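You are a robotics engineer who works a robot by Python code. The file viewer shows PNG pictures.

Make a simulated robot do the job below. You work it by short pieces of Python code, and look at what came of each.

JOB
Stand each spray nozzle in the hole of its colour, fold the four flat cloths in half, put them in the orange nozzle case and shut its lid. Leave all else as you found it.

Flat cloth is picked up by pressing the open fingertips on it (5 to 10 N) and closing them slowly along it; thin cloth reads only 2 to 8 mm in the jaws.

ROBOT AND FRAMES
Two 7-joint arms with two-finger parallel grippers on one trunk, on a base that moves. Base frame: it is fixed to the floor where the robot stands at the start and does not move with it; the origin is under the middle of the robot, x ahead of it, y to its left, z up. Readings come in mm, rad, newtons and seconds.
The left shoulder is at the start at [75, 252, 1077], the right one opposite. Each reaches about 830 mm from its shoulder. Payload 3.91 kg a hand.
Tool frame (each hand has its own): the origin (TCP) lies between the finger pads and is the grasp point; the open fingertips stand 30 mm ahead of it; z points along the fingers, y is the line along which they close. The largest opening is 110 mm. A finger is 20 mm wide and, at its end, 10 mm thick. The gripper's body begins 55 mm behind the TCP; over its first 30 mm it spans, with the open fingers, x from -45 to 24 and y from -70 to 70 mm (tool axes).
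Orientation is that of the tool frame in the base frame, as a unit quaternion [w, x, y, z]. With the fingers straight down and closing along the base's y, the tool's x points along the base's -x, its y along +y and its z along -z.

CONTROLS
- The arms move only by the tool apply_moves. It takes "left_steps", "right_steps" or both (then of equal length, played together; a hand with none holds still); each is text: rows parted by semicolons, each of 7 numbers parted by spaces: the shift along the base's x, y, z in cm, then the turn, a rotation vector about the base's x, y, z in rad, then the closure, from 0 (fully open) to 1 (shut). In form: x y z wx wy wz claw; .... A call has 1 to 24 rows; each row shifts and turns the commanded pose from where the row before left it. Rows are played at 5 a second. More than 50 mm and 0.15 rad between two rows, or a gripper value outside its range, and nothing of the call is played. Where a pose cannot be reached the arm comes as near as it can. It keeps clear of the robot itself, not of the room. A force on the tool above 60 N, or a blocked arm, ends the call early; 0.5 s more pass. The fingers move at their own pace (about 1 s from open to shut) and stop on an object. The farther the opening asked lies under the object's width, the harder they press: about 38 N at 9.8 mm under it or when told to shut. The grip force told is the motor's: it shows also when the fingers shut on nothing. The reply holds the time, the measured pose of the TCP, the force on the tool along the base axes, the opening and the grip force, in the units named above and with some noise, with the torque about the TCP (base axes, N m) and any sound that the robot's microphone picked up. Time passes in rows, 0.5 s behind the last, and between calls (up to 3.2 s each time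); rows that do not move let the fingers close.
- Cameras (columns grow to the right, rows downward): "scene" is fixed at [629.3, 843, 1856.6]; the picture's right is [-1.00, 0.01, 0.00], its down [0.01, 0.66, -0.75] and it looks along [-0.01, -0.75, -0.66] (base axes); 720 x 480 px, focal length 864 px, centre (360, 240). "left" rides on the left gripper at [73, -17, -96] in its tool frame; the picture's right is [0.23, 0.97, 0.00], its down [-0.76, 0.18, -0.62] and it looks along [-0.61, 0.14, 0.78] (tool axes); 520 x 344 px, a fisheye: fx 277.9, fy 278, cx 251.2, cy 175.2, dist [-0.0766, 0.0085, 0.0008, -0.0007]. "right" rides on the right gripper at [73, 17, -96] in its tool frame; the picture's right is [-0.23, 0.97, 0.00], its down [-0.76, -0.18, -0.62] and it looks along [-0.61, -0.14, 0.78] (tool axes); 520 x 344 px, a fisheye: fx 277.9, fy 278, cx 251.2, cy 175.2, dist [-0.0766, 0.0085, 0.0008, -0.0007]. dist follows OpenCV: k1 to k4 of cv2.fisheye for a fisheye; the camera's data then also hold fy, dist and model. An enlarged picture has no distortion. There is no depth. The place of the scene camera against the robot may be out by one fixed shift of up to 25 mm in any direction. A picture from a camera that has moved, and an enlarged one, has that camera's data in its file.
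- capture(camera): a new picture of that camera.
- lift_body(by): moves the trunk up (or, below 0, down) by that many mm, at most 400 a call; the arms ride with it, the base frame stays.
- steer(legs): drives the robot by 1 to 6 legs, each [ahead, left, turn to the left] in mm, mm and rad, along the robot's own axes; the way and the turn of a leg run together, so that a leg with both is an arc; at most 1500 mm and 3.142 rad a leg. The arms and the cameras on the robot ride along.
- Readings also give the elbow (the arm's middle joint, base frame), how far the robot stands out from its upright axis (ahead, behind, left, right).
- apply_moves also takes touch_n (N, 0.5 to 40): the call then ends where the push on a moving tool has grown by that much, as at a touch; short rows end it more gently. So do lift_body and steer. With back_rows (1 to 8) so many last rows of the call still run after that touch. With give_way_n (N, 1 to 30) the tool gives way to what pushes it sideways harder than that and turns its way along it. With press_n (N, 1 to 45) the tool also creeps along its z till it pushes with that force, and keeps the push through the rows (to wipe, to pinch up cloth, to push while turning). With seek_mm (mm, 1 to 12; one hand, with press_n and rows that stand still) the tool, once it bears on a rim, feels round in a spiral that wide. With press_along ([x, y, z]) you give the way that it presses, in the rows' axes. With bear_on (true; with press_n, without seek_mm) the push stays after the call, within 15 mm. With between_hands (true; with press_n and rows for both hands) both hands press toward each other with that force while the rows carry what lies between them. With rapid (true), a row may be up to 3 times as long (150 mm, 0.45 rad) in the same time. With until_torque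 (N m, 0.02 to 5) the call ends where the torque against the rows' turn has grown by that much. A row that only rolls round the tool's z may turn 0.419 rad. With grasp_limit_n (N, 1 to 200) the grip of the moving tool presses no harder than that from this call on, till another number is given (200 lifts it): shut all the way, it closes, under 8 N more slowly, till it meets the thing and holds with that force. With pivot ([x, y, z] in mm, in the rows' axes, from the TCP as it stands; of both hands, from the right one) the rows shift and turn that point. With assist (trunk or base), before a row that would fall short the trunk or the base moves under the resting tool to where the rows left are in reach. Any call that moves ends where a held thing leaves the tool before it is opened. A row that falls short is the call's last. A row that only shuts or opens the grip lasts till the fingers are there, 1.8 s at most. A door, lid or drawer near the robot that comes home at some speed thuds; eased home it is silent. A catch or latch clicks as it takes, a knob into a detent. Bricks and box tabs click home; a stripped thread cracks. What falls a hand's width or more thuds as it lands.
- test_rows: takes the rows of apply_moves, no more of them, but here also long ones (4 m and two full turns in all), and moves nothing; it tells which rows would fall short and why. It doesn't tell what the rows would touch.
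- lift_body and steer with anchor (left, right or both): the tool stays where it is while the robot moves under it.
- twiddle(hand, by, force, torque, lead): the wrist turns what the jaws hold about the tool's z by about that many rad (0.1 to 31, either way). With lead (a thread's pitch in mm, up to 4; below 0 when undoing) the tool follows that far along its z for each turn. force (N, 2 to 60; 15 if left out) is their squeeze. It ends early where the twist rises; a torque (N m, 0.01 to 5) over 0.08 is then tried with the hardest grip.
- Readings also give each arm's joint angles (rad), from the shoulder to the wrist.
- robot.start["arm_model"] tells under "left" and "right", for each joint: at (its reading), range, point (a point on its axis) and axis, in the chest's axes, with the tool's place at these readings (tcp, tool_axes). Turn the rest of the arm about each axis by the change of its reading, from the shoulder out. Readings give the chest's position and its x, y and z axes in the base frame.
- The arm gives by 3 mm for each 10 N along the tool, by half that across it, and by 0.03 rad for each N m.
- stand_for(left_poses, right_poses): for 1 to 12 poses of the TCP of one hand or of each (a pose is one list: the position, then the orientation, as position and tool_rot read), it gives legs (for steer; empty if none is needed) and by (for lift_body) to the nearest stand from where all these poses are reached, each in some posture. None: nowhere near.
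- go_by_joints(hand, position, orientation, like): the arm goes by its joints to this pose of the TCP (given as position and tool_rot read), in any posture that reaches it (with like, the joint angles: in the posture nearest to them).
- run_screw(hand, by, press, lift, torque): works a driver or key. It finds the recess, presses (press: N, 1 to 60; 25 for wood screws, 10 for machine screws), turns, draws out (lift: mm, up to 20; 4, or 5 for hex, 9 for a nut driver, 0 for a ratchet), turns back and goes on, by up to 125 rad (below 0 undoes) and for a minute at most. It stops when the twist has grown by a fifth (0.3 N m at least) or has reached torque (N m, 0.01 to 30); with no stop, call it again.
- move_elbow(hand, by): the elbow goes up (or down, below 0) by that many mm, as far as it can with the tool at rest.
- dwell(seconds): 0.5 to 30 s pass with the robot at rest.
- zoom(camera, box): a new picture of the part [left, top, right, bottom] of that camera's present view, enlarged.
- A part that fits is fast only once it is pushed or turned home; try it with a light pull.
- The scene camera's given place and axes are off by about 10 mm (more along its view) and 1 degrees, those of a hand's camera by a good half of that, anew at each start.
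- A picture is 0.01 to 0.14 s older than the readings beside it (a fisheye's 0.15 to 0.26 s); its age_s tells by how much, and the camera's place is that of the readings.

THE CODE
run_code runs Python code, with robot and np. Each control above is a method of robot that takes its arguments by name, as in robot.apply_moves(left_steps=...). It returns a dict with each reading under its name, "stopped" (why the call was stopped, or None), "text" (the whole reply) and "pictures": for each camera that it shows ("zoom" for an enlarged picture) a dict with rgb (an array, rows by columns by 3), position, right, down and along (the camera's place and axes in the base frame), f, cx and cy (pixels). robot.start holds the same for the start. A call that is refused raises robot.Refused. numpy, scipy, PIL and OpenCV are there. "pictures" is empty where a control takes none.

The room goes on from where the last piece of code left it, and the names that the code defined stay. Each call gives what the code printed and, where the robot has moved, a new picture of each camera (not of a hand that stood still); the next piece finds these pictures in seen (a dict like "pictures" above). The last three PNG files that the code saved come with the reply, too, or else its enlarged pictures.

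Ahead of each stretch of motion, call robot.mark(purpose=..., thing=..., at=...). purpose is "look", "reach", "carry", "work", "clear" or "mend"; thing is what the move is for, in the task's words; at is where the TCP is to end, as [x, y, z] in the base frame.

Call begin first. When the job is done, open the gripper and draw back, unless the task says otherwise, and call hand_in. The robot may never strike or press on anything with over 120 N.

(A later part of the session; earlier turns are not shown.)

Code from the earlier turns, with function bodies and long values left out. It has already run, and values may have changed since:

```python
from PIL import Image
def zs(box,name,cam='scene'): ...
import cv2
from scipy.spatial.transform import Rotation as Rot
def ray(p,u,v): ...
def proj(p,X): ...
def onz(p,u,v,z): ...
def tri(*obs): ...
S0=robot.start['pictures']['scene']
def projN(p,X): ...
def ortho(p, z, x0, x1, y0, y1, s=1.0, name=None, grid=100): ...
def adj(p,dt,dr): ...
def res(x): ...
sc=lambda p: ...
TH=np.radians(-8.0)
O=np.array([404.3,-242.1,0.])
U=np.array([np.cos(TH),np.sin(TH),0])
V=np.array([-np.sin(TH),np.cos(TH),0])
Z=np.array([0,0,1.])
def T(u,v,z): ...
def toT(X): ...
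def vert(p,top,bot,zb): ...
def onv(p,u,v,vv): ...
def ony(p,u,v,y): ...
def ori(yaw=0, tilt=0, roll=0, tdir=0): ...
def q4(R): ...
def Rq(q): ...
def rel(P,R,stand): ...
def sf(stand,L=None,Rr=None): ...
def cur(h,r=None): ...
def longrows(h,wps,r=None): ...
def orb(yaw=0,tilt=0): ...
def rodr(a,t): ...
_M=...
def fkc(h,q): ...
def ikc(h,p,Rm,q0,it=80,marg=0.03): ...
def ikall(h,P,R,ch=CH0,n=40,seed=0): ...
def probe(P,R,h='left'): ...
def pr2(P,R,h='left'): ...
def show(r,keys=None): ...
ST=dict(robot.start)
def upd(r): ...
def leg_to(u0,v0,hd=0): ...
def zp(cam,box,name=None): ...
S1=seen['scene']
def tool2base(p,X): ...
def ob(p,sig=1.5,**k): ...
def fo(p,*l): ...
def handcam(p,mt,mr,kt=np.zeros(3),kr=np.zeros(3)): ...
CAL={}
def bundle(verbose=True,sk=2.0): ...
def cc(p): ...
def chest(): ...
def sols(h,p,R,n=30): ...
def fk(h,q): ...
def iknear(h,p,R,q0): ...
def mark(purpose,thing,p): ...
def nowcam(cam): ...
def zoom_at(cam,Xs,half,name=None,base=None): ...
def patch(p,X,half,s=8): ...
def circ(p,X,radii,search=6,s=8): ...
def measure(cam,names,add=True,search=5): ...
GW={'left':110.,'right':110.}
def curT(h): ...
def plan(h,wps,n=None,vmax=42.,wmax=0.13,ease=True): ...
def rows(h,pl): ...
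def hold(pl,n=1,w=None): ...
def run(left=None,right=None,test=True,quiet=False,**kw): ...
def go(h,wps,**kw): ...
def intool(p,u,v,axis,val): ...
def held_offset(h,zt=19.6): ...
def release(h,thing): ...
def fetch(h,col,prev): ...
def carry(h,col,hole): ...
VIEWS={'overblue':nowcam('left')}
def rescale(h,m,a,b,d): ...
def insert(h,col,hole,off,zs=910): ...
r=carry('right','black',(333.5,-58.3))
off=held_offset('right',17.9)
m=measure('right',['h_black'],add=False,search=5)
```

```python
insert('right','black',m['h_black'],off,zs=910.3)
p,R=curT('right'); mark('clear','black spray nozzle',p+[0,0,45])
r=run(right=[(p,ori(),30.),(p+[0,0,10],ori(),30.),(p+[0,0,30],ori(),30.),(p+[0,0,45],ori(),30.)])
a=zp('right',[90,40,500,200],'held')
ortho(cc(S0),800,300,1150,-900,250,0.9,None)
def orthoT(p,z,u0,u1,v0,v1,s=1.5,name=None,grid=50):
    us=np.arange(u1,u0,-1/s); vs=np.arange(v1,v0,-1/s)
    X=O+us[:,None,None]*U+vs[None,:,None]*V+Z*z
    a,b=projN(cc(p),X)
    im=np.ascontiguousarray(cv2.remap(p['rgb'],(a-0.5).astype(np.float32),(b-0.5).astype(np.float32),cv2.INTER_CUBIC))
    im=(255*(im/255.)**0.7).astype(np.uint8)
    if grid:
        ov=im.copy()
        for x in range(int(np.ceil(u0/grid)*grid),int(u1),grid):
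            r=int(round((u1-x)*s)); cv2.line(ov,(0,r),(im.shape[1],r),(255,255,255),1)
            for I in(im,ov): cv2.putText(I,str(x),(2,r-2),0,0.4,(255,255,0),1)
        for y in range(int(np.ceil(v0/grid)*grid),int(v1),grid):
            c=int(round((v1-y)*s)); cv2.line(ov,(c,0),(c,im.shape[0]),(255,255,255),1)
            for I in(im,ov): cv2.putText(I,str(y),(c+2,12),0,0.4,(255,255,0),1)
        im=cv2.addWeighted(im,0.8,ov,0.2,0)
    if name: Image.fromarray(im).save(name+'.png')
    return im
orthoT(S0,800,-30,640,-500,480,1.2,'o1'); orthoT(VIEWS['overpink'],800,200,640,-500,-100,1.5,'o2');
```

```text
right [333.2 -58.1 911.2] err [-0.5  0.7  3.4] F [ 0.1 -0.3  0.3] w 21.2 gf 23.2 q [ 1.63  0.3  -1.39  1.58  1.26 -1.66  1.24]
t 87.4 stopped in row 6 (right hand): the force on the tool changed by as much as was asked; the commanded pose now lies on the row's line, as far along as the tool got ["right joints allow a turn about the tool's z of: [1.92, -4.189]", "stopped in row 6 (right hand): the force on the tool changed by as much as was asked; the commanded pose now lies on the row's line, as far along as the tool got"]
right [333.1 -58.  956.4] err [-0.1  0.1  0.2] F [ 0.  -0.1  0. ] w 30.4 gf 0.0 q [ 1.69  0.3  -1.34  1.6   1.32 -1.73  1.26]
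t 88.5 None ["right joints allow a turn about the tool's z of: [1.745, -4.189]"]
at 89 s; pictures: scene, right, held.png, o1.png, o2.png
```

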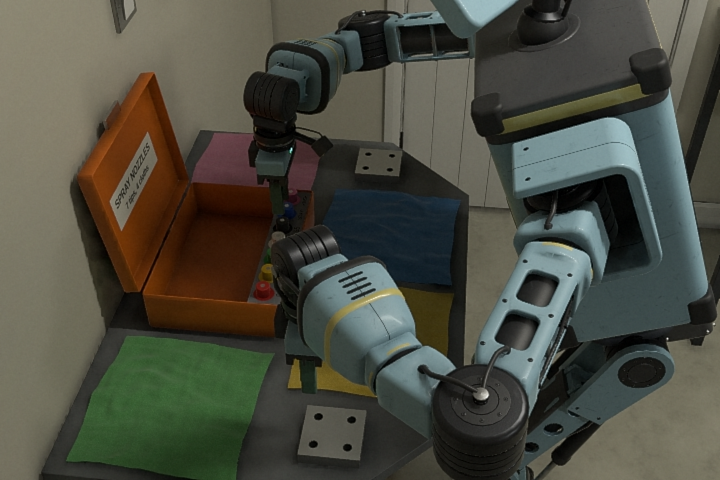

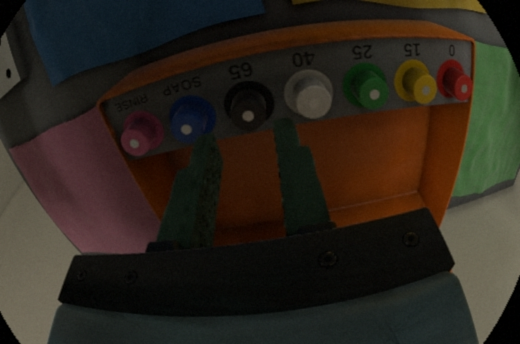

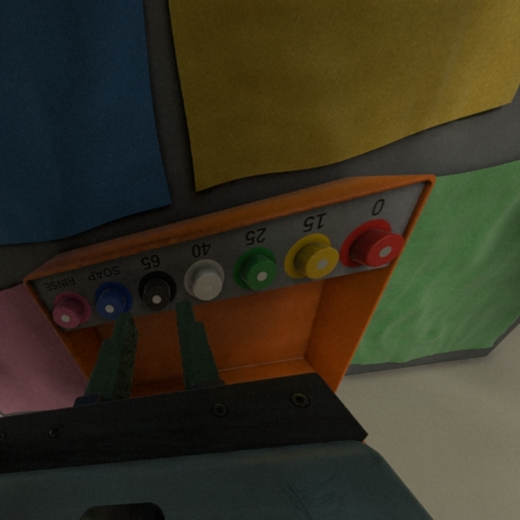

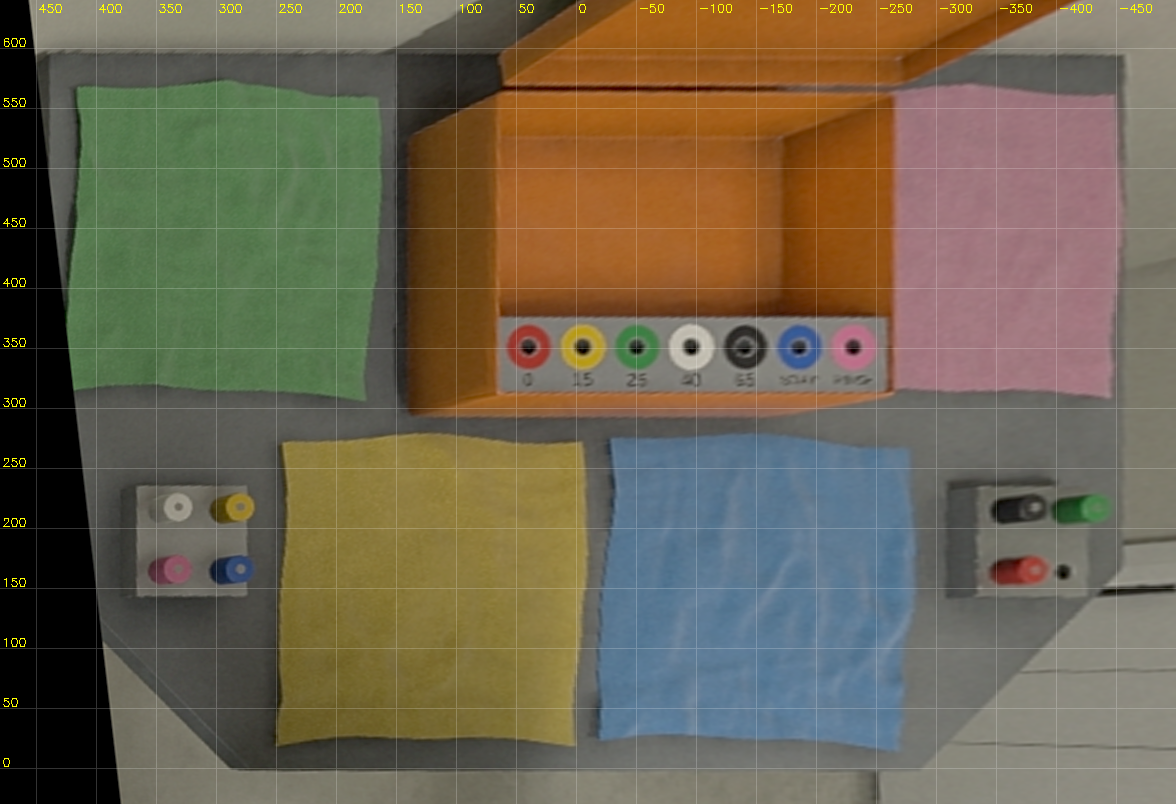

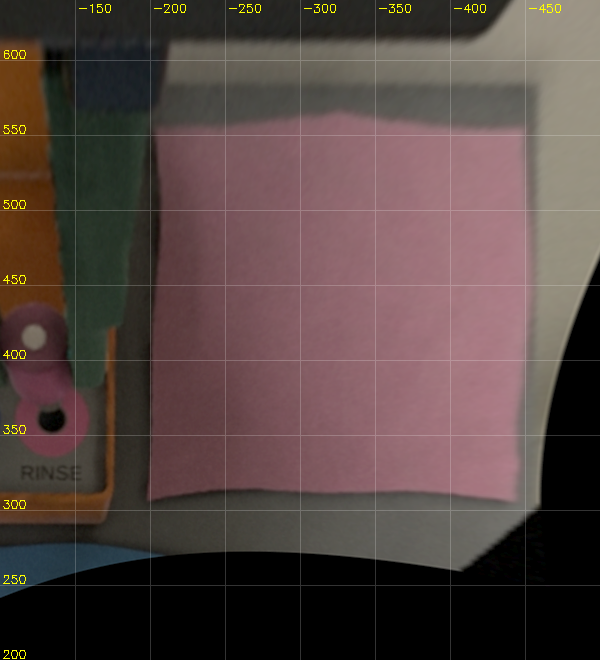

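```python
OFF={'left':np.array([-0.5,-1.5,0.]),'right':np.array([2.5,-1.,2.5])}; YAW={'left':-90,'right':90}; ZT=799.2
def fp(h,u,v,zf,tilt=0,w=None,dyaw=0):
    R=ori(YAW[h]+dyaw,tilt); zt=Rot.from_rotvec([0,0,-TH]).apply(R.apply([0,0,1]))
    return (np.array([u,v,ZT+zf])+OFF[h]-30*zt,R,w)
def trial(seqs):
    a={}
    for h,s in seqs.items(): a[h+'_steps']=longrows(h,[(T(*p),R) for p,R,w in s],ST)
    return robot.test_rows(**a)['text']
def foldway(h,um,v,uh):
    return [fp(h,um,v,60),fp(h,um,v,2),fp(h,(um+uh)/2,v,75),fp(h,uh,v,120),fp(h,uh-60,v,60,10),fp(h,uh-110,v,12,20),fp(h,uh-135,v,12,20),fp(h,uh-125,v,70,5)]
print('yellow',trial({'left':foldway('left',146,221,245),'right':foldway('right',146,23,245)}))
print('blue',trial({'left':foldway('left',148,-48,245),'right':foldway('right',143,-246,245)}))
# torso clearance to the table edge
for (u,v) in [(543,292),(556,338),(470,365)]:
    o,d=ray(cc(S1),u,v)
    print([toT(o+d*((vv-(o-O)@V)/(d@V))).round() for vv in(100,140,170)])
```

```text
yellow left hand would fall short: row 6, 7, 8 (row 6: joint 4 at its end (1 is at the shoulder); short by 48.0 mm and 0.122 rad; the last pose is in reach with the trunk moved by 50.0 mm; with assist the robot looks for a place from which the rows are in reach)
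blue right hand would fall short: row 6, 7, 8 (row 6: joint 4 at its end (1 is at the shoulder); short by 45.0 mm and 0.105 rad; the last pose is in reach with the trunk moved by 50.0 mm; with assist the robot looks for a place from which the rows are in reach)
[array([-116.,  100.,  913.]), array([-109.,  140.,  950.]), array([-104.,  170.,  979.])]
[array([-151.,  100.,  811.]), array([-143.,  140.,  853.]), array([-137.,  170.,  884.])]
[array([-17., 100., 727.]), array([-14., 140., 772.]), array([-12., 170., 806.])]
at 89 s; pictures: scene
```

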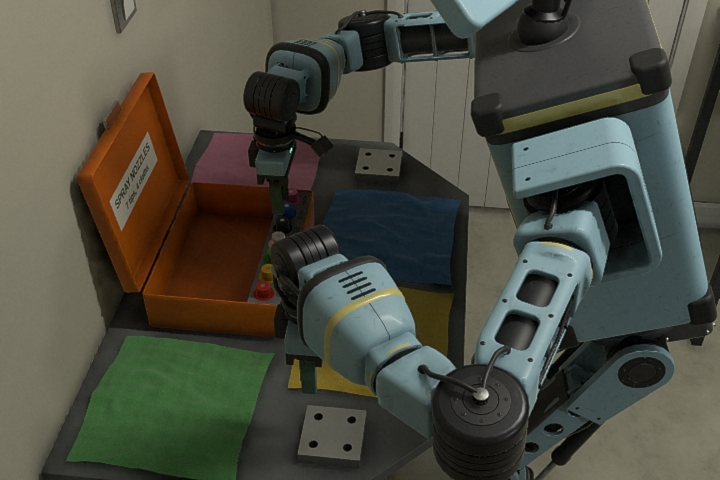

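```python
def foldway(h,um,v,uh,t,d=-1):
    return [fp(h,um,v,60),fp(h,um,v,2),fp(h,(um+uh)/2,v,75),fp(h,uh,v,120),fp(h,uh+d*60,v,60,t/2),fp(h,uh+d*110,v,12,t),fp(h,uh+d*135,v,12,t*0.7),fp(h,uh+d*130,v,70,0)]
for uh,t,d in((262,5,-1),(262,10,-1),(262,15,-1),(100,-10,1),(120,-10,1),(80,-15,1)):
    print(uh,t,d,'yellow',trial({'left':foldway('left',146,221,uh,t,d),'right':foldway('right',146,23,uh,t,d)})[:150])
```

```text
262 5 -1 yellow every row is in reach
262 10 -1 yellow left hand would fall short: row 8 (row 8: joint 4 at its end (1 is at the shoulder); short by 40.0 mm and 0.07 rad; another posture of the arm reaches
262 15 -1 yellow left hand would fall short: row 7, 8 (row 7: joint 4 at its end (1 is at the shoulder); short by 22.0 mm and 0.07 rad; another posture of the arm reac
100 -10 1 yellow left hand would fall short: row 3, 4 (row 3: joint 4 at its end (1 is at the shoulder); short by 16.0 mm and 0.0 rad; another posture of the arm reach
120 -10 1 yellow left hand would fall short: row 4 (row 4: joint 4 at its end (1 is at the shoulder); short by 48.0 mm and 0.0 rad; another posture of the arm reaches 
80 -15 1 yellow left hand would fall short: row 3, 4, 5 (row 3: joint 4 at its end (1 is at the shoulder); short by 27.0 mm and 0.0 rad; another posture of the arm re
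at 89 s; pictures: scene
```

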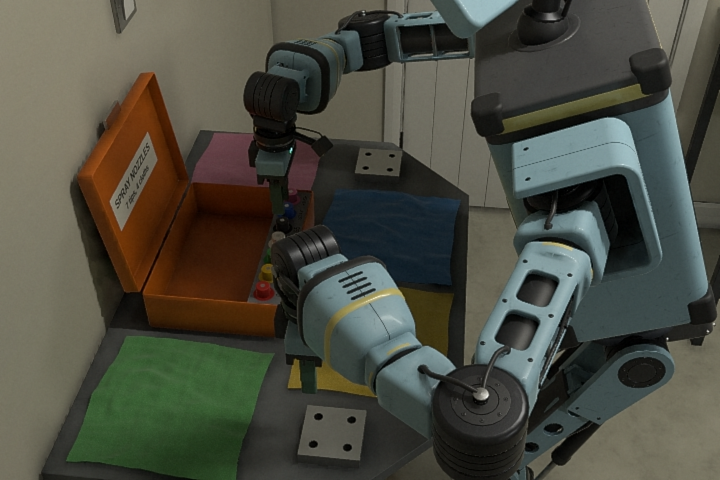

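```python
for j4 in(0.3,0.5,0.7,2.3,2.4,2.5):
    P=fkc('left',[1.5,.5,-1.3,j4,1.3,-1.6,1.2])[2]; print(j4,np.linalg.norm(P[5]-P[1]).round())
def chest_at(u0,v0,lift,hd=0):
    s=lift/100; x=57.4-s*27; z=1087.9+s*101.5; pt=np.radians(31.3-9.3*s)
    Rb=Rot.from_rotvec([0,0,TH+np.radians(hd)]); return (T(u0,v0,0)+Rb.apply([x,0,z]),(Rb*Rot.from_rotvec([0,pt,0])).as_matrix())
def dists(ch,h,seq):
    sh=ch[0]+ch[1]@_M[h]['pt'][1]; return np.array([np.linalg.norm(T(*p)-190*R.apply([0,0,1])-sh) for p,R,w in seq])
def caseway(h,v): return [fp(h,380,v,215,10),fp(h,500,v,200,20),fp(h,505,v,125,20),fp(h,400,v,20,8),fp(h,385,v,20,5)]
for lift in(100,50):
 for u0 in(-150,-125,-100):
  for v0 in(90,130,170):
    ch=chest_at(u0,v0,lift); o=[]
    for L,R_ in((foldway('left',146,221,262,15),foldway('right',146,23,262,15)),(foldway('left',441,398,470,25),foldway('right',435,200,470,25)),(caseway('left',85),caseway('right',-115))):
        d=np.r_[dists(ch,'left',L),dists(ch,'right',R_)]; o.append((int(d.min()),int(d.max())))
    print(lift,u0,v0,o)
```

```text
0.3 642.0
0.5 635.0
0.7 622.0
2.3 317.0
2.4 289.0
2.5 260.0
100 -150 90 [(272, 411), (406, 678), (450, 592)]
100 -150 130 [(282, 399), (403, 658), (448, 610)]
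100 -150 170 [(264, 417), (403, 639), (449, 631)]
100 -125 90 [(255, 389), (384, 657), (425, 569)]
100 -125 130 [(266, 377), (380, 636), (423, 589)]
100 -125 170 [(247, 395), (380, 617), (424, 610)]
100 -100 90 [(238, 367), (361, 637), (401, 547)]
100 -100 130 [(251, 354), (357, 615), (398, 567)]
100 -100 170 [(231, 374), (358, 595), (400, 589)]
50 -150 90 [(236, 398), (376, 666), (447, 579)]
50 -150 130 [(249, 385), (373, 646), (444, 597)]
50 -150 170 [(228, 404), (373, 627), (446, 618)]
50 -125 90 [(218, 376), (353, 646), (423, 557)]
50 -125 130 [(232, 363), (349, 624), (420, 576)]
50 -125 170 [(209, 382), (349, 605), (421, 598)]
50 -100 90 [(202, 354), (329, 625), (398, 535)]
50 -100 130 [(216, 341), (325, 603), (396, 555)]
50 -100 170 [(192, 361), (326, 583), (397, 578)]
at 89 s; pictures: none, as the robot has not moved
```

```python
def plan2(L,R_,**k):
    n=max(len(plan('left',L,**k)),len(plan('right',R_,**k)))
    while True:
        a,b=plan('left',L,n=n,**k),plan('right',R_,n=n,**k); ok=True
        for h,pl in(('left',a),('right',b)):
            P=np.array([curT(h)[0]]+[x[0] for x in pl]); RR=[curT(h)[1]]+[x[1] for x in pl]
            if np.linalg.norm(np.diff(P,axis=0),axis=1).max()>49 or max((RR[i+1]*RR[i].inv()).magnitude() for i in range(n))>0.147: ok=False
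        if ok: return a,b
        n+=1
W0=50.
L=[fp('left',146,221,45,0,W0)]; R_=[(np.array([270,-30,950.]),ori(30),38),fp('right',146,23,45,0,W0)]
a,b=plan2(L,R_)
mark('reach','yellow cloth',L[-1][0])
r=run(left=hold(a),right=hold(b))
cl,cr=nowcam('left'),nowcam('right')
im=np.hstack([orthoT(cl,ZT+2,-20,320,-40,290,1.6),orthoT(cr,ZT+4.5,-20,320,-40,290,1.6)]); Image.fromarray(im).save('o1.png')
```

```text
left [144.8 218.9 874. ] err [-0.7 -0.6 -0.2] F [0.4 0.3 0.3] w 48.8 gf 0.0 q [ 1.4   1.08 -1.45  2.44  1.12 -1.53 -0.22]
right [148.2  21.9 876.6] err [-0.3 -0.1 -0.1] F [ 0.  -0.2 -0.3] w 50.0 gf 0.1 q [ 1.61  0.13 -1.64  1.97  1.22 -1.6   0.28]
t 91.7 None ["left joints allow a turn about the tool's z of: [2.793, -3.316]", "right joints allow a turn about the tool's z of: [2.967, -3.316]"]
at 92 s; pictures: scene, right, left, o1.png
```

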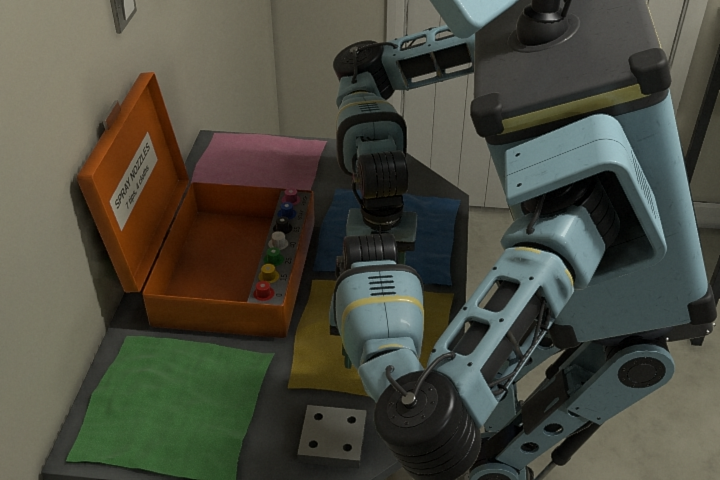

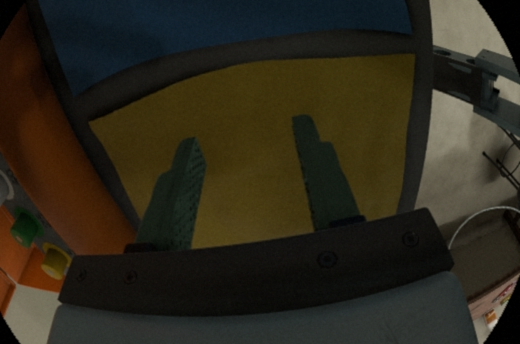

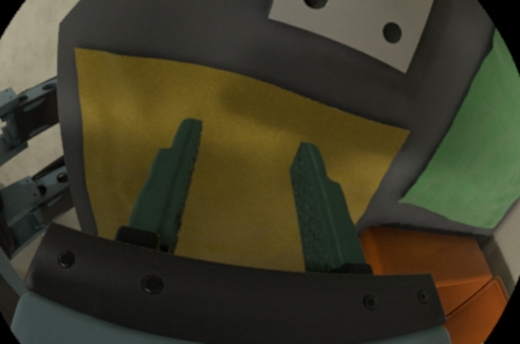

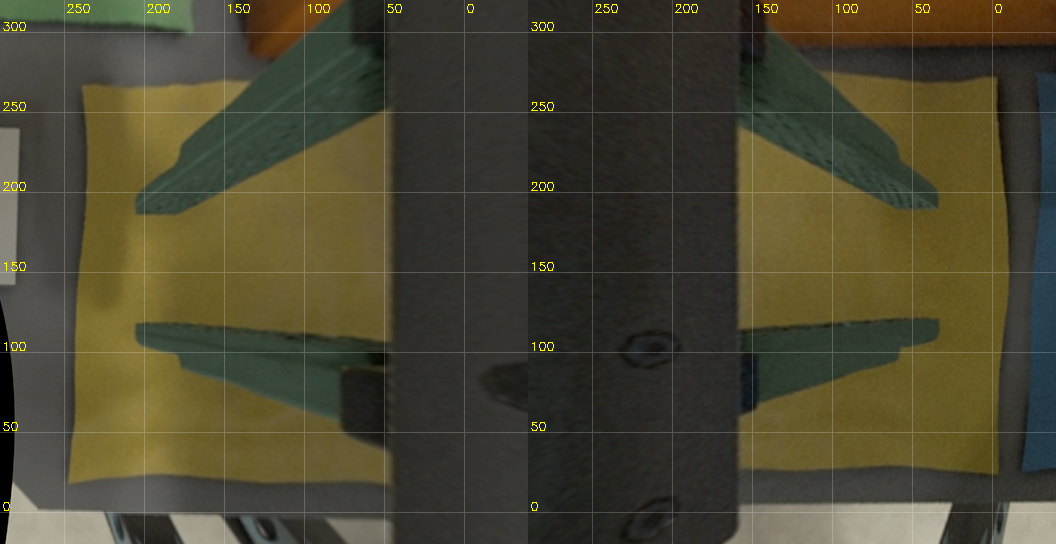

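```python
def gripline(L,R_,thing,zl,zr,force=7):
    mark('reach',thing,(L[0],L[1],zl))
    a,b=plan2([(np.array([L[0],L[1],zl]),ori(-90),W0)],[(np.array([R_[0],R_[1],zr]),ori(90),W0)],vmax=14)
    run(left=a,right=b)
    pls={}
    for h in('left','right'):
        p,R=curT(h); pls[h]=[(p,R,W0)]*4+[(p,R,w) for w in np.linspace(W0,0,8)[1:]]+[(p,R,0.)]
    return run(**pls,press_n=force)
r=gripline((143.5,213),(149,17),'yellow cloth',834.5,837)
a=zp('left',[120,40,400,230],'hl'); b=zp('right',[120,40,400,230],'hr')
```

```text
left [144.  213.  834.5] err [0.5 0.  0. ] F [0.2 0.4 0.3] w 48.8 gf 0.3 q [ 1.32  1.03 -1.5   2.37  1.01 -1.48 -0.21]
right [149.1  17.  837.4] err [0.1 0.  0.4] F [-0.2 -0.3  0. ] w 50.0 gf 0.1 q [ 1.55  0.14 -1.7   1.93  1.14 -1.54  0.26]
t 93.0 None ["left joints allow a turn about the tool's z of: [2.967, -3.665]", "right joints allow a turn about the tool's z of: [3.142, -3.316]"]
left [144.  213.3 829.1] err [ 0.1  0.3 -5.4] F [ 0.7 -0.1  0.7] w 30.0 gf 0.9 q [ 1.31  1.03 -1.5   2.36  1.   -1.48 -0.22]
right [149.3  17.1 831. ] err [ 0.2  0.1 -6.4] F [ 0.3 -0.3  0.8] w 26.4 gf 0.3 q [ 1.54  0.15 -1.71  1.93  1.12 -1.53  0.25]
t 95.7 stopped in row 7 (left hand): the held thing left the tool; the commanded pose is now the measured one ["left joints allow a turn about the tool's z of: [2.967, -3.665]", "right joints allow a turn about the tool's z of: [3.142, -3.316]", 'stopped in row 7 (left hand): the held thing left the tool; the commanded pose is now the measured one']
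at 96 s; pictures: scene, right, left, hl.png, hr.png
```

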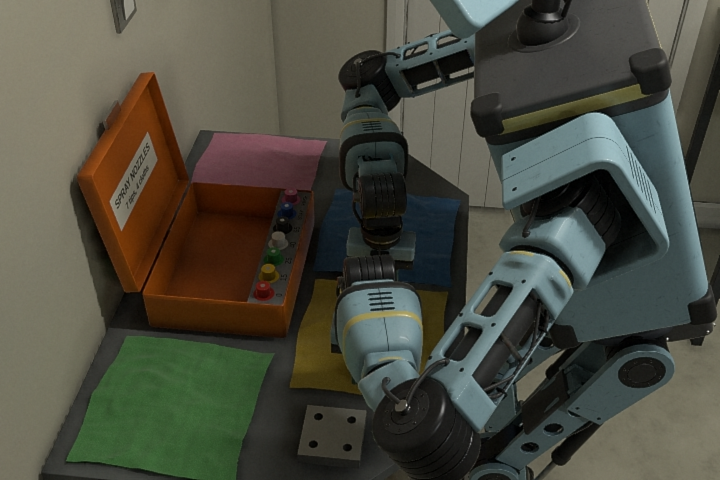

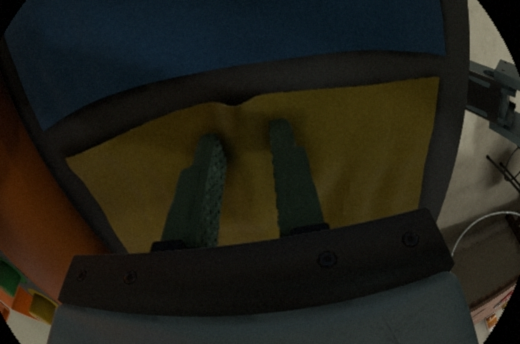

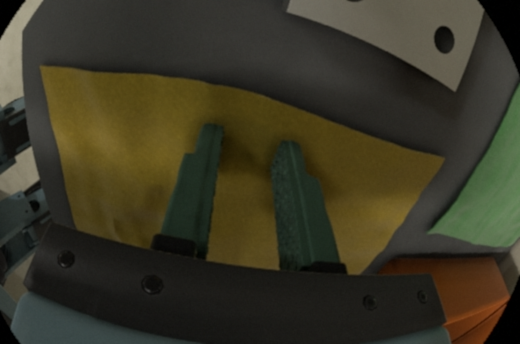

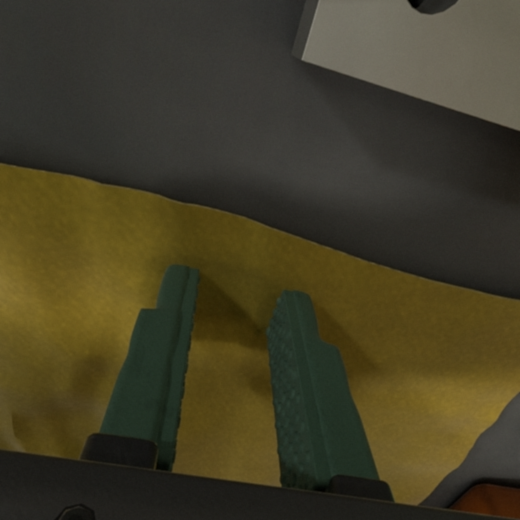

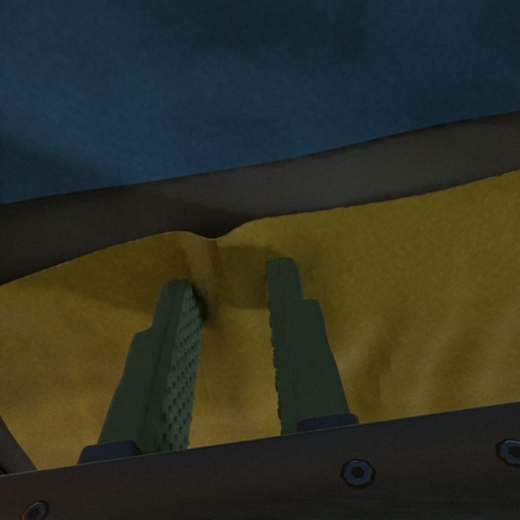

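```python
print(r['text'])
cl,cr=nowcam('left'),nowcam('right')
im=np.hstack([orthoT(cl,ZT+1,-20,320,-40,290,1.6),orthoT(cr,ZT+3,-20,320,-40,290,1.6)]); Image.fromarray(im).save('o1.png')
def bright(p,name,g=0.6):
    a=p['rgb'].astype(float); a=(a/np.percentile(a,99.5)).clip(0,1)**g; Image.fromarray((a*255).astype(np.uint8)).save(name+'.png')
bright(zp('left',[180,70,330,220]),'hl',1.0); bright(zp('right',[180,70,330,220]),'hr',1.0)
```

```text
time: 95.7
left_position: [576.6, -50.9, 829.1]
left_tool_rot: [-0.003, 0.754, 0.657, -0.001]
left_force: [0.7, -0.2, 0.7]
left_mean force: [-0.37, 0.47, 4.82]
left_moment: [0.03, 0.09, -0.01]
left_gripper_width: 30.0
left_finger_force: 0.9
left_joint angles: [1.314, 1.026, -1.499, 2.36, 1.004, -1.475, -0.218]
left_elbow: [528.1, 249.8, 1066.0]
right_position: [554.5, -245.9, 831.0]
right_tool_rot: [0.002, -0.655, 0.756, 0.003]
right_force: [0.3, -0.3, 0.8]
right_mean force: [0.29, -0.24, 5.08]
right_moment: [0.02, 0.0, 0.0]
right_gripper_width: 26.4
right_finger_force: 0.3
right_joint angles: [1.539, 0.147, -1.709, 1.929, 1.119, -1.531, 0.253]
right_elbow: [561.0, -555.0, 1044.0]
left joints allow a turn about the tool's z of: [2.967, -3.665]
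right joints allow a turn about the tool's z of: [3.142, -3.316]
trunk travel left (down, up): [-441.0, 73.0]
robot x, y, heading: [250.4, -243.5, -0.135]
stands out: [430.0, 280.0, 590.0, 330.0]
chest position: [278.9, -241.7, 1189.8]
chest axes: [[0.9188, -0.1277, -0.3736], [0.1377, 0.9905, 0.0], [0.37, -0.0515, 0.9276]]
stopped in row 7 (left hand): the held thing left the tool; the commanded pose is now the measured one
at 96 s; pictures: o1.png, hl.png, hr.png
```

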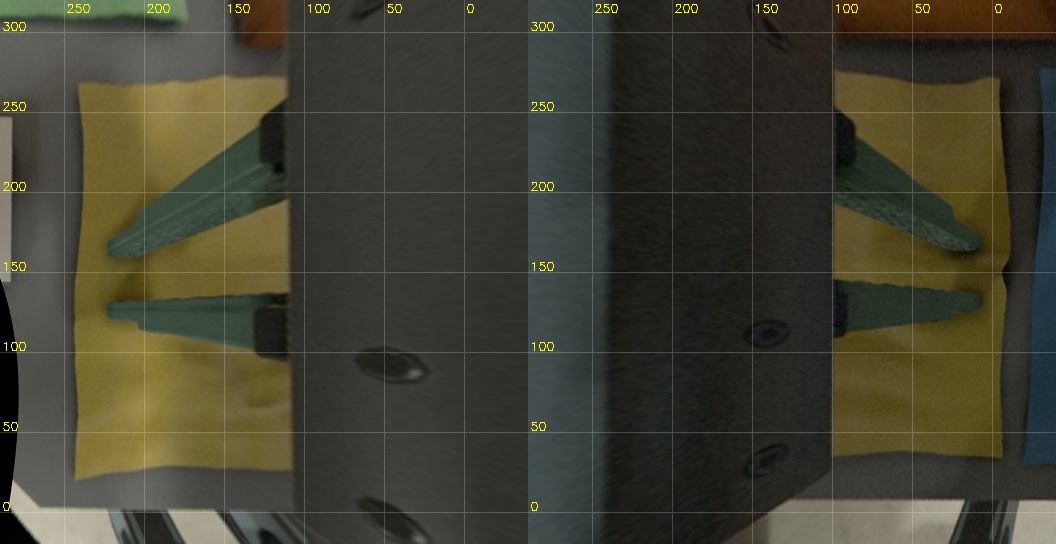

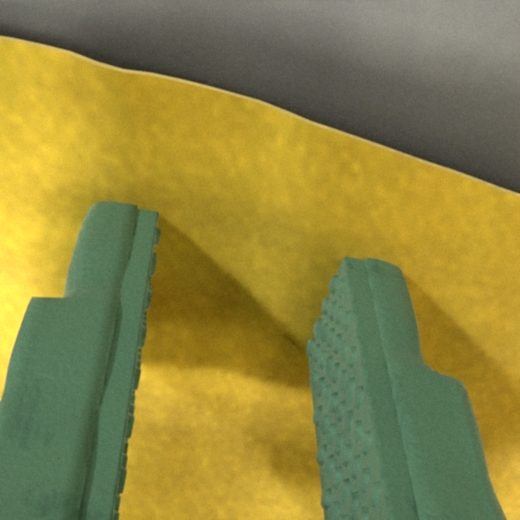

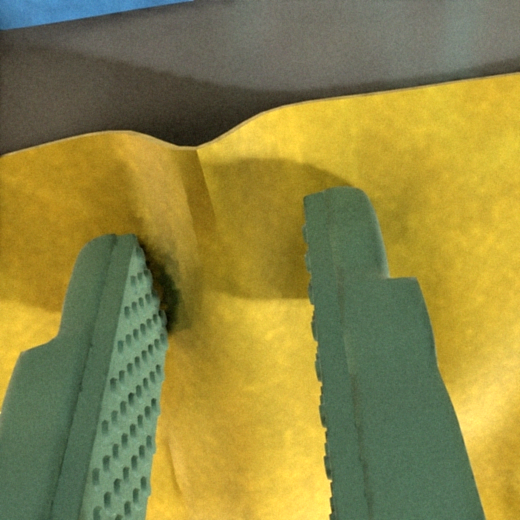

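```python
mark('mend','yellow cloth',(145,213,829))
W0=70.
GW['left']=30.;GW['right']=26.4
pls={}
for h,(u,v) in(('left',(145,213)),('right',(151,17))):
    p,R=curT(h); R=ori(YAW[h]); q=np.array([u,v,p[2]+3]); pls[h]=[(q,R,GW[h]),(q,R,W0),(q-[0,0,2],R,W0)]
r0=run(**pls)
M0={h:np.array(r0[h+'_moment']) for h in pls}
pls={h:[(curT(h)[0],curT(h)[1],W0)]*5 for h in pls}
r=run(**pls,press_n=9,bear_on=True); print(r['text'])
for h in pls: print(h,Rot.from_rotvec([0,0,-TH]).apply(M0[h]),Rot.from_rotvec([0,0,-TH]).apply(r[h+'_moment']),(curT(h)[1]*ori(YAW[h]).inv()).as_rotvec()*1000)
```

```text
left [145.3 212.9 829.4] err [ 0.3 -0.1 -0.7] F [-0.   0.1  0. ] w 69.6 gf 0.1 q [ 1.31  1.03 -1.5   2.36  1.   -1.47 -0.22]
right [151.7  17.6 831.7] err [ 0.7  0.6 -0.3] F [0.1 0.  0.1] w 70.0 gf 0.0 q [ 1.54  0.14 -1.71  1.92  1.12 -1.54  0.24]
t 97.3 None ["left joints allow a turn about the tool's z of: [2.967, -3.665]", "right joints allow a turn about the tool's z of: [3.142, -3.316]"]
left [145.4 212.6 828.8] err [ 0.1 -0.3 -0.6] F [0.7 1.7 9.4] w 69.6 gf 0.1 q [ 1.31  1.02 -1.5   2.35  1.   -1.47 -0.22]
right [151.5  17.8 830.5] err [-0.2  0.2 -1.2] F [ 0.1 -0.8  7.6] w 70.0 gf 0.1 q [ 1.54  0.14 -1.71  1.92  1.12 -1.54  0.24]
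t 98.6 None ["left joints allow a turn about the tool's z of: [2.967, -3.665]", "right joints allow a turn about the tool's z of: [3.142, -3.316]"]
time: 98.6
left_position: [577.9, -51.8, 828.8]
left_tool_rot: [-0.001, 0.754, 0.657, 0.0]
left_force: [0.9, 1.6, 9.4]
left_mean force: [0.91, 1.4, 8.16]
left_still pressing with: 9
left_moment: [0.12, 0.19, 0.0]
left_gripper_width: 69.6
left_finger_force: 0.1
left_joint angles: [1.311, 1.025, -1.496, 2.354, 1.0, -1.473, -0.223]
left_elbow: [527.9, 249.0, 1065.0]
right_position: [556.8, -245.6, 830.5]
right_tool_rot: [0.0, -0.657, 0.754, -0.002]
right_force: [0.0, -0.8, 7.6]
right_mean force: [-0.18, -0.96, 8.47]
right_still pressing with: 9
right_moment: [-0.07, -0.05, -0.01]
right_gripper_width: 70.0
right_finger_force: 0.1
right_joint angles: [1.541, 0.14, -1.709, 1.915, 1.119, -1.538, 0.243]
right_elbow: [562.1, -553.0, 1044.9]
left joints allow a turn about the tool's z of: [2.967, -3.665]
right joints allow a turn about the tool's z of: [3.142, -3.316]
trunk travel left (down, up): [-441.0, 73.0]
robot x, y, heading: [250.3, -243.5, -0.135]
stands out: [430.0, 280.0, 590.0, 330.0]
chest position: [278.3, -241.8, 1189.9]
chest axes: [[0.9191, -0.1277, -0.3729], [0.1377, 0.9905, 0.0002], [0.3693, -0.0515, 0.9279]]
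left [-0.01 -0.01  0.01] [0.09 0.2  0.  ] [1.51 1.31 2.35]
right [ 0.01  0.03 -0.01] [-0.06 -0.06 -0.01] [-3.02 -2.62  2.35]
at 99 s; pictures: scene, right, left
```

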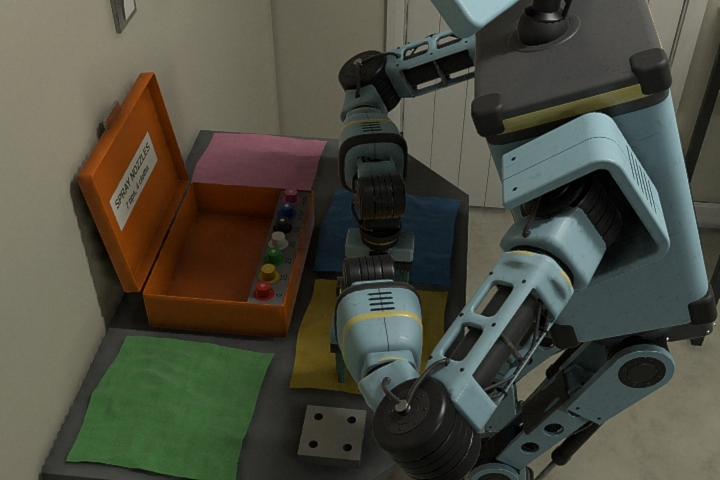

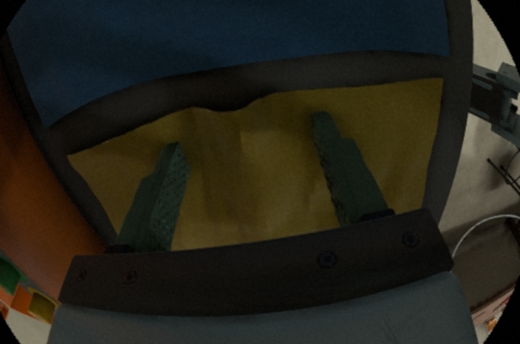

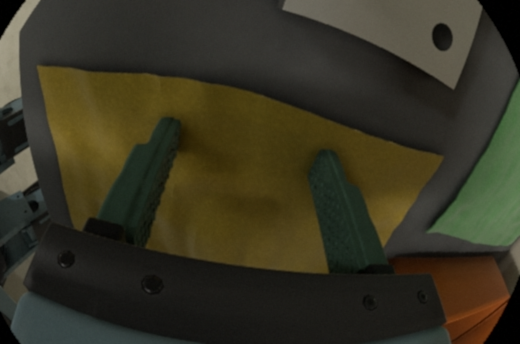

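```python
mark('work','yellow cloth',(145,213,829))
pls={}
for h in('left','right'):
    p,R=curT(h)
    if h=='left': R=Rot.from_rotvec(V*0.003)*R
    pls[h]=[(p,R,w) for w in np.linspace(W0,0,15)[1:]]+[(p,R,0.)]
r=run(**pls,press_n=9)
bright(zp('left',[150,50,350,230]),'hl',1.0); bright(zp('right',[150,50,350,230]),'hr',1.0)
```

```text
left [145.1 212.2 828.7] err [-0.3 -0.5 -0.1] F [ 0.2 -0.5 10.2] w 2.4 gf 38.3 q [ 1.31  1.02 -1.49  2.35  1.   -1.47 -0.23]
right [150.5  17.2 830.6] err [-1.  -0.5  0.1] F [-1.4  0.6  8.2] w 2.4 gf 38.4 q [ 1.54  0.14 -1.7   1.92  1.12 -1.53  0.24]
t 104.4 None ["left joints allow a turn about the tool's z of: [2.967, -3.665]", "right joints allow a turn about the tool's z of: [3.142, -3.316]"]
at 104 s; pictures: scene, right, left, hl.png, hr.png
```

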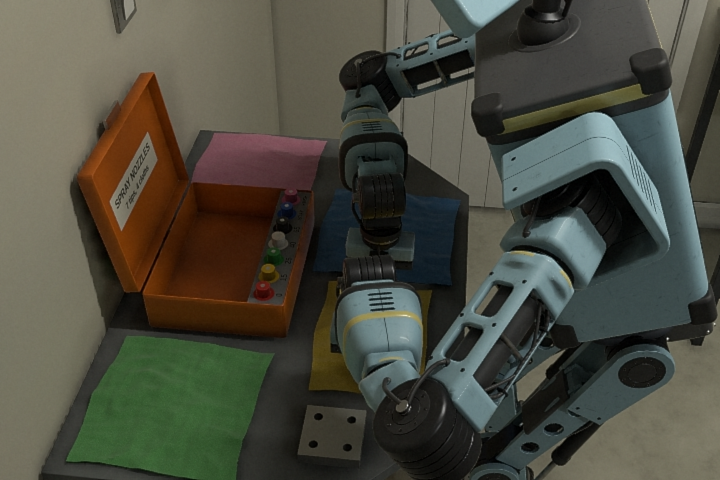

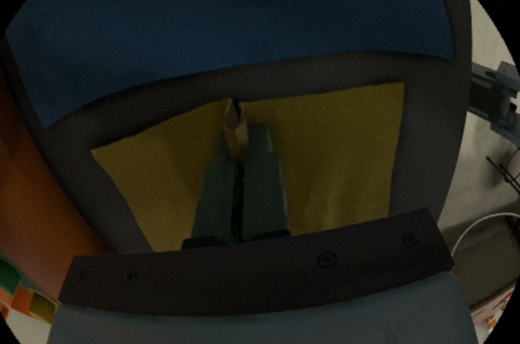

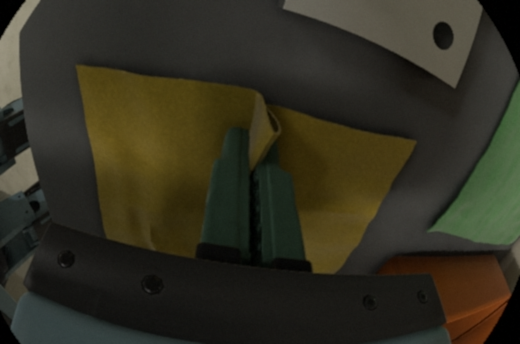

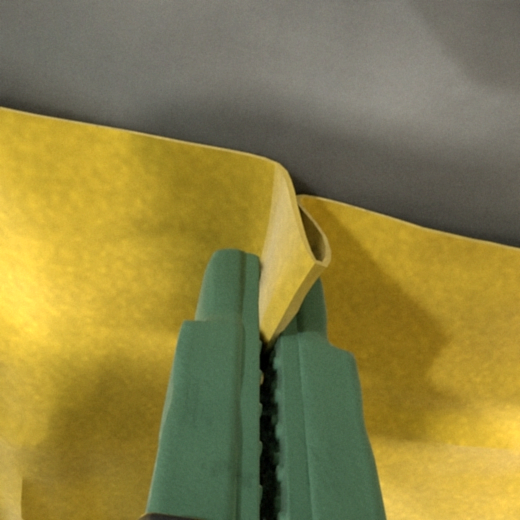

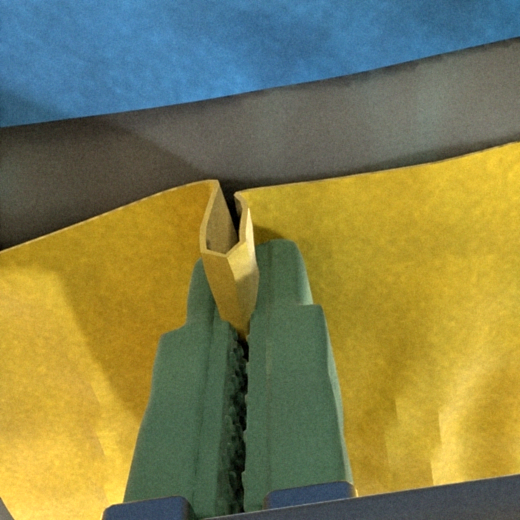

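```python
cl,cr=nowcam('left'),nowcam('right')
im=np.hstack([orthoT(cl,ZT+1,-20,320,-40,290,1.6),orthoT(cr,ZT+3,-20,320,-40,290,1.6)]); Image.fromarray(im).save('o1.png')
print([toT(onz(cc(cl),u,v,ZT+1)) for u,v in((77,65),(417,141))],curT('left')[0])
print([toT(onz(cc(cr),u,v,ZT+3)) for u,v in((404,82),(91,150))],curT('right')[0])
```

```text
[array([ 50.62, 244.48, 800.2 ]), array([236.99, 243.09, 800.2 ])] [145.09 212.16 828.7 ]
[array([ 62.05,  -4.95, 802.2 ]), array([245.65,  -3.34, 802.2 ])] [150.47  17.21 830.6 ]
at 104 s; pictures: o1.png
```

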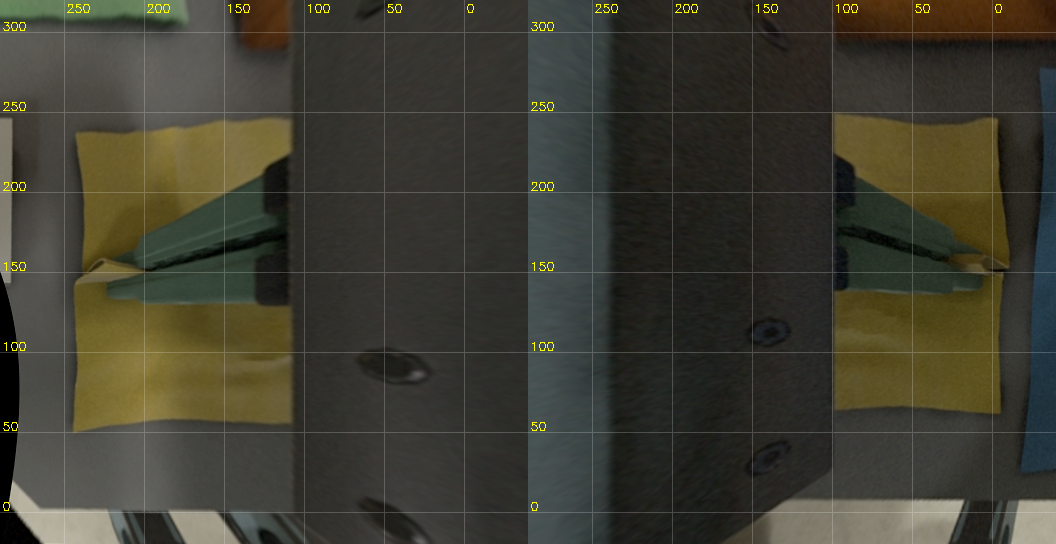

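```python
ZC={'left':829.3,'right':831.2}  # TCP height with the fingertips on the table
def fq(h,u,v,zf,tilt=0,w=None):
    R=ori(YAW[h],tilt); zt=Rot.from_rotvec([0,0,-TH]).apply(R.apply([0,0,1]))
    return (np.array([u+DU[h],v,ZC[h]-30+zf])-30*zt,R,w)
DU={'left':-2.,'right':3.}
VL,VR=211.,18.5
way=[(150,20),(165,60),(208,98),(258,110)]
a,b=plan2([fq('left',u,VL,z) for u,z in way],[fq('right',u,VR,z) for u,z in way],vmax=24)
mark('work','yellow cloth',a[-1][0])
r=run(left=a,right=b)
bright(zp('left',[130,0,380,200]),'hl',1.0); bright(zp('right',[130,0,380,200]),'hr',1.0); zp('scene',[250,230,450,420],'s');
```

```text
left [256.6 211.6 935.8] err [ 0.6  0.6 -3.5] F [ 0.1 -0.1  0.3] w 2.4 gf 37.4 q [ 1.58  0.91 -1.31  2.11  1.36 -1.66 -0.4 ]
right [261.7  18.7 937.9] err [ 0.7  0.2 -3.3] F [-0.2 -0.  -0.1] w 2.4 gf 38.7 q [ 1.74  0.14 -1.5   1.69  1.36 -1.64 -0.03]
t 106.7 None ["left joints allow a turn about the tool's z of: [2.618, -3.491]", "right joints allow a turn about the tool's z of: [3.142, -2.967]"]
at 107 s; pictures: scene, right, left, hl.png, hr.png, s.png
```

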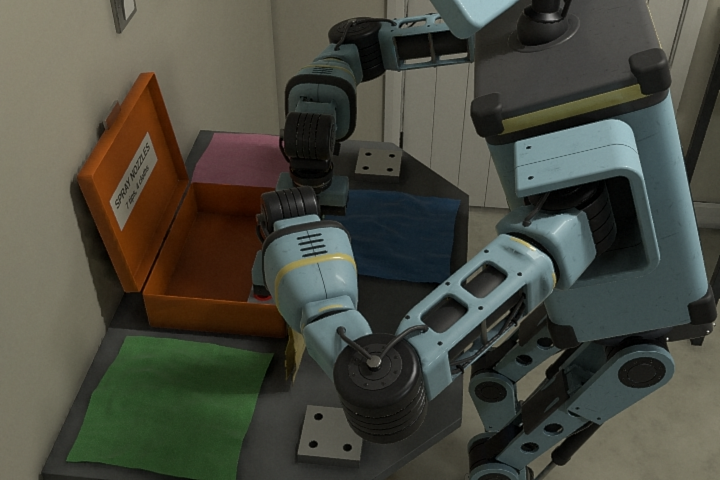

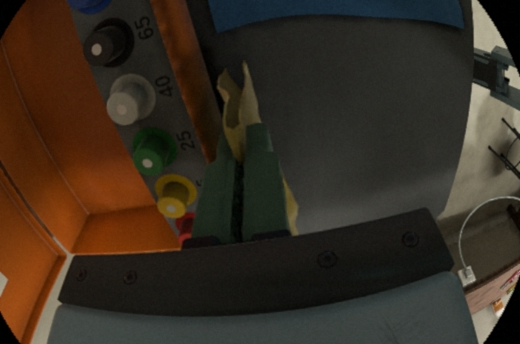

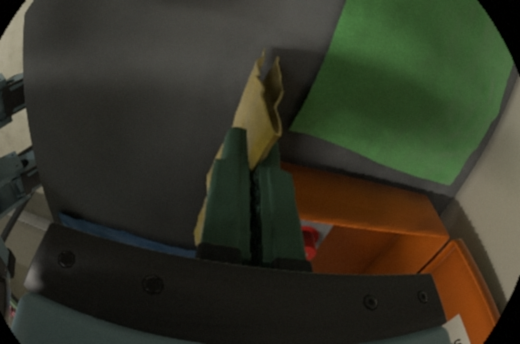

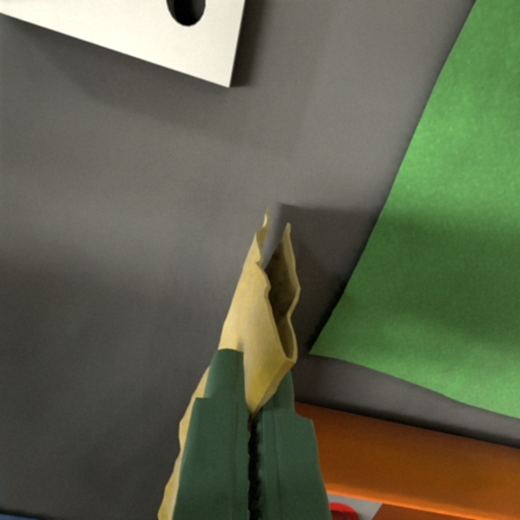

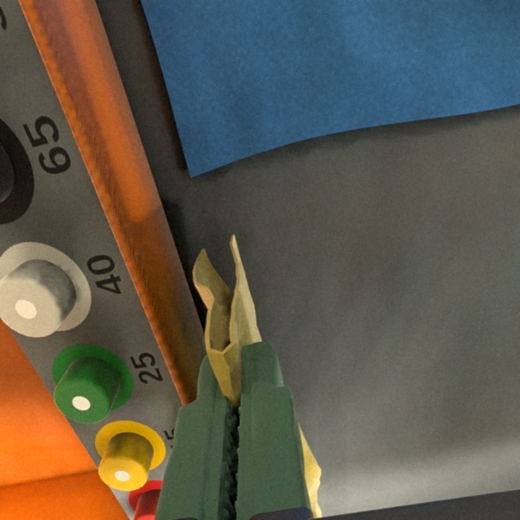

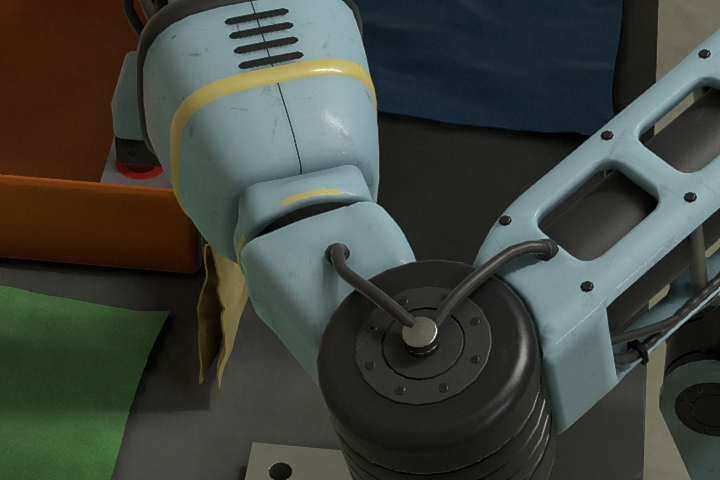

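```python
GW['left']=GW['right']=0.
way=[(242,94,0),(214,76,2),(183,49,6),(158,21,9),(148,9,10)]
a,b=plan2([fq('left',u,VL,z,t) for u,z,t in way],[fq('right',u,VR,z,t) for u,z,t in way],vmax=20)
rel_=[(146,9,10,20),(142,11,9,45),(140,25,6,60),(146,50,2,70),(155,70,0,70)]
a+=[fq('left',u,VL,z,t,w) for u,z,t,w in rel_]; b+=[fq('right',u,VR,z,t,w) for u,z,t,w in rel_]
mark('work','yellow cloth',a[-6][0])
r=run(left=a[:-5],right=b[:-5])
bright(zp('left',[130,0,420,220]),'hl',1.0)
mark('clear','yellow cloth',a[-1][0])
r=run(left=hold(a[-5:]),right=hold(b[-5:]))
cl,cr=nowcam('left'),nowcam('right')
im=np.hstack([orthoT(cl,ZT+3,-20,320,-40,290,1.6),orthoT(cr,ZT+5,-20,320,-40,290,1.6)]); Image.fromarray(im).save('o1.png')
```

```text
left [140.1 211.1 837.1] err [-0.7  0.1 -0.7] F [0.4 0.4 0.4] w 2.4 gf 38.0 q [ 1.25  1.06 -1.5   2.48  0.76 -1.48 -0.14]
right [145.1  18.1 839.4] err [-0.7 -0.4 -0.3] F [-0.3  0.2  0.3] w 2.4 gf 37.7 q [ 1.56  0.12 -1.76  2.02  0.95 -1.61  0.38]
t 109.7 None ["left joints allow a turn about the tool's z of: [3.316, -3.84]", "right joints allow a turn about the tool's z of: [2.967, -3.665]"]
left [152.6 211.2 899.7] err [-0.4  0.2  0.4] F [0.1 0.  0.4] w 70.0 gf 0.1 q [ 1.44  1.04 -1.38  2.45  1.21 -1.59 -0.2 ]
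right [158.1  18.8 902.2] err [0.1 0.3 1. ] F [-0.1 -0.2 -0.1] w 69.6 gf 0.0 q [ 1.63  0.14 -1.58  1.98  1.26 -1.65  0.26]
t 111.2 None ["left joints allow a turn about the tool's z of: [2.793, -3.316]", "right joints allow a turn about the tool's z of: [2.793, -3.316]"]
at 111 s; pictures: scene, right, left, hl.png, o1.png
```

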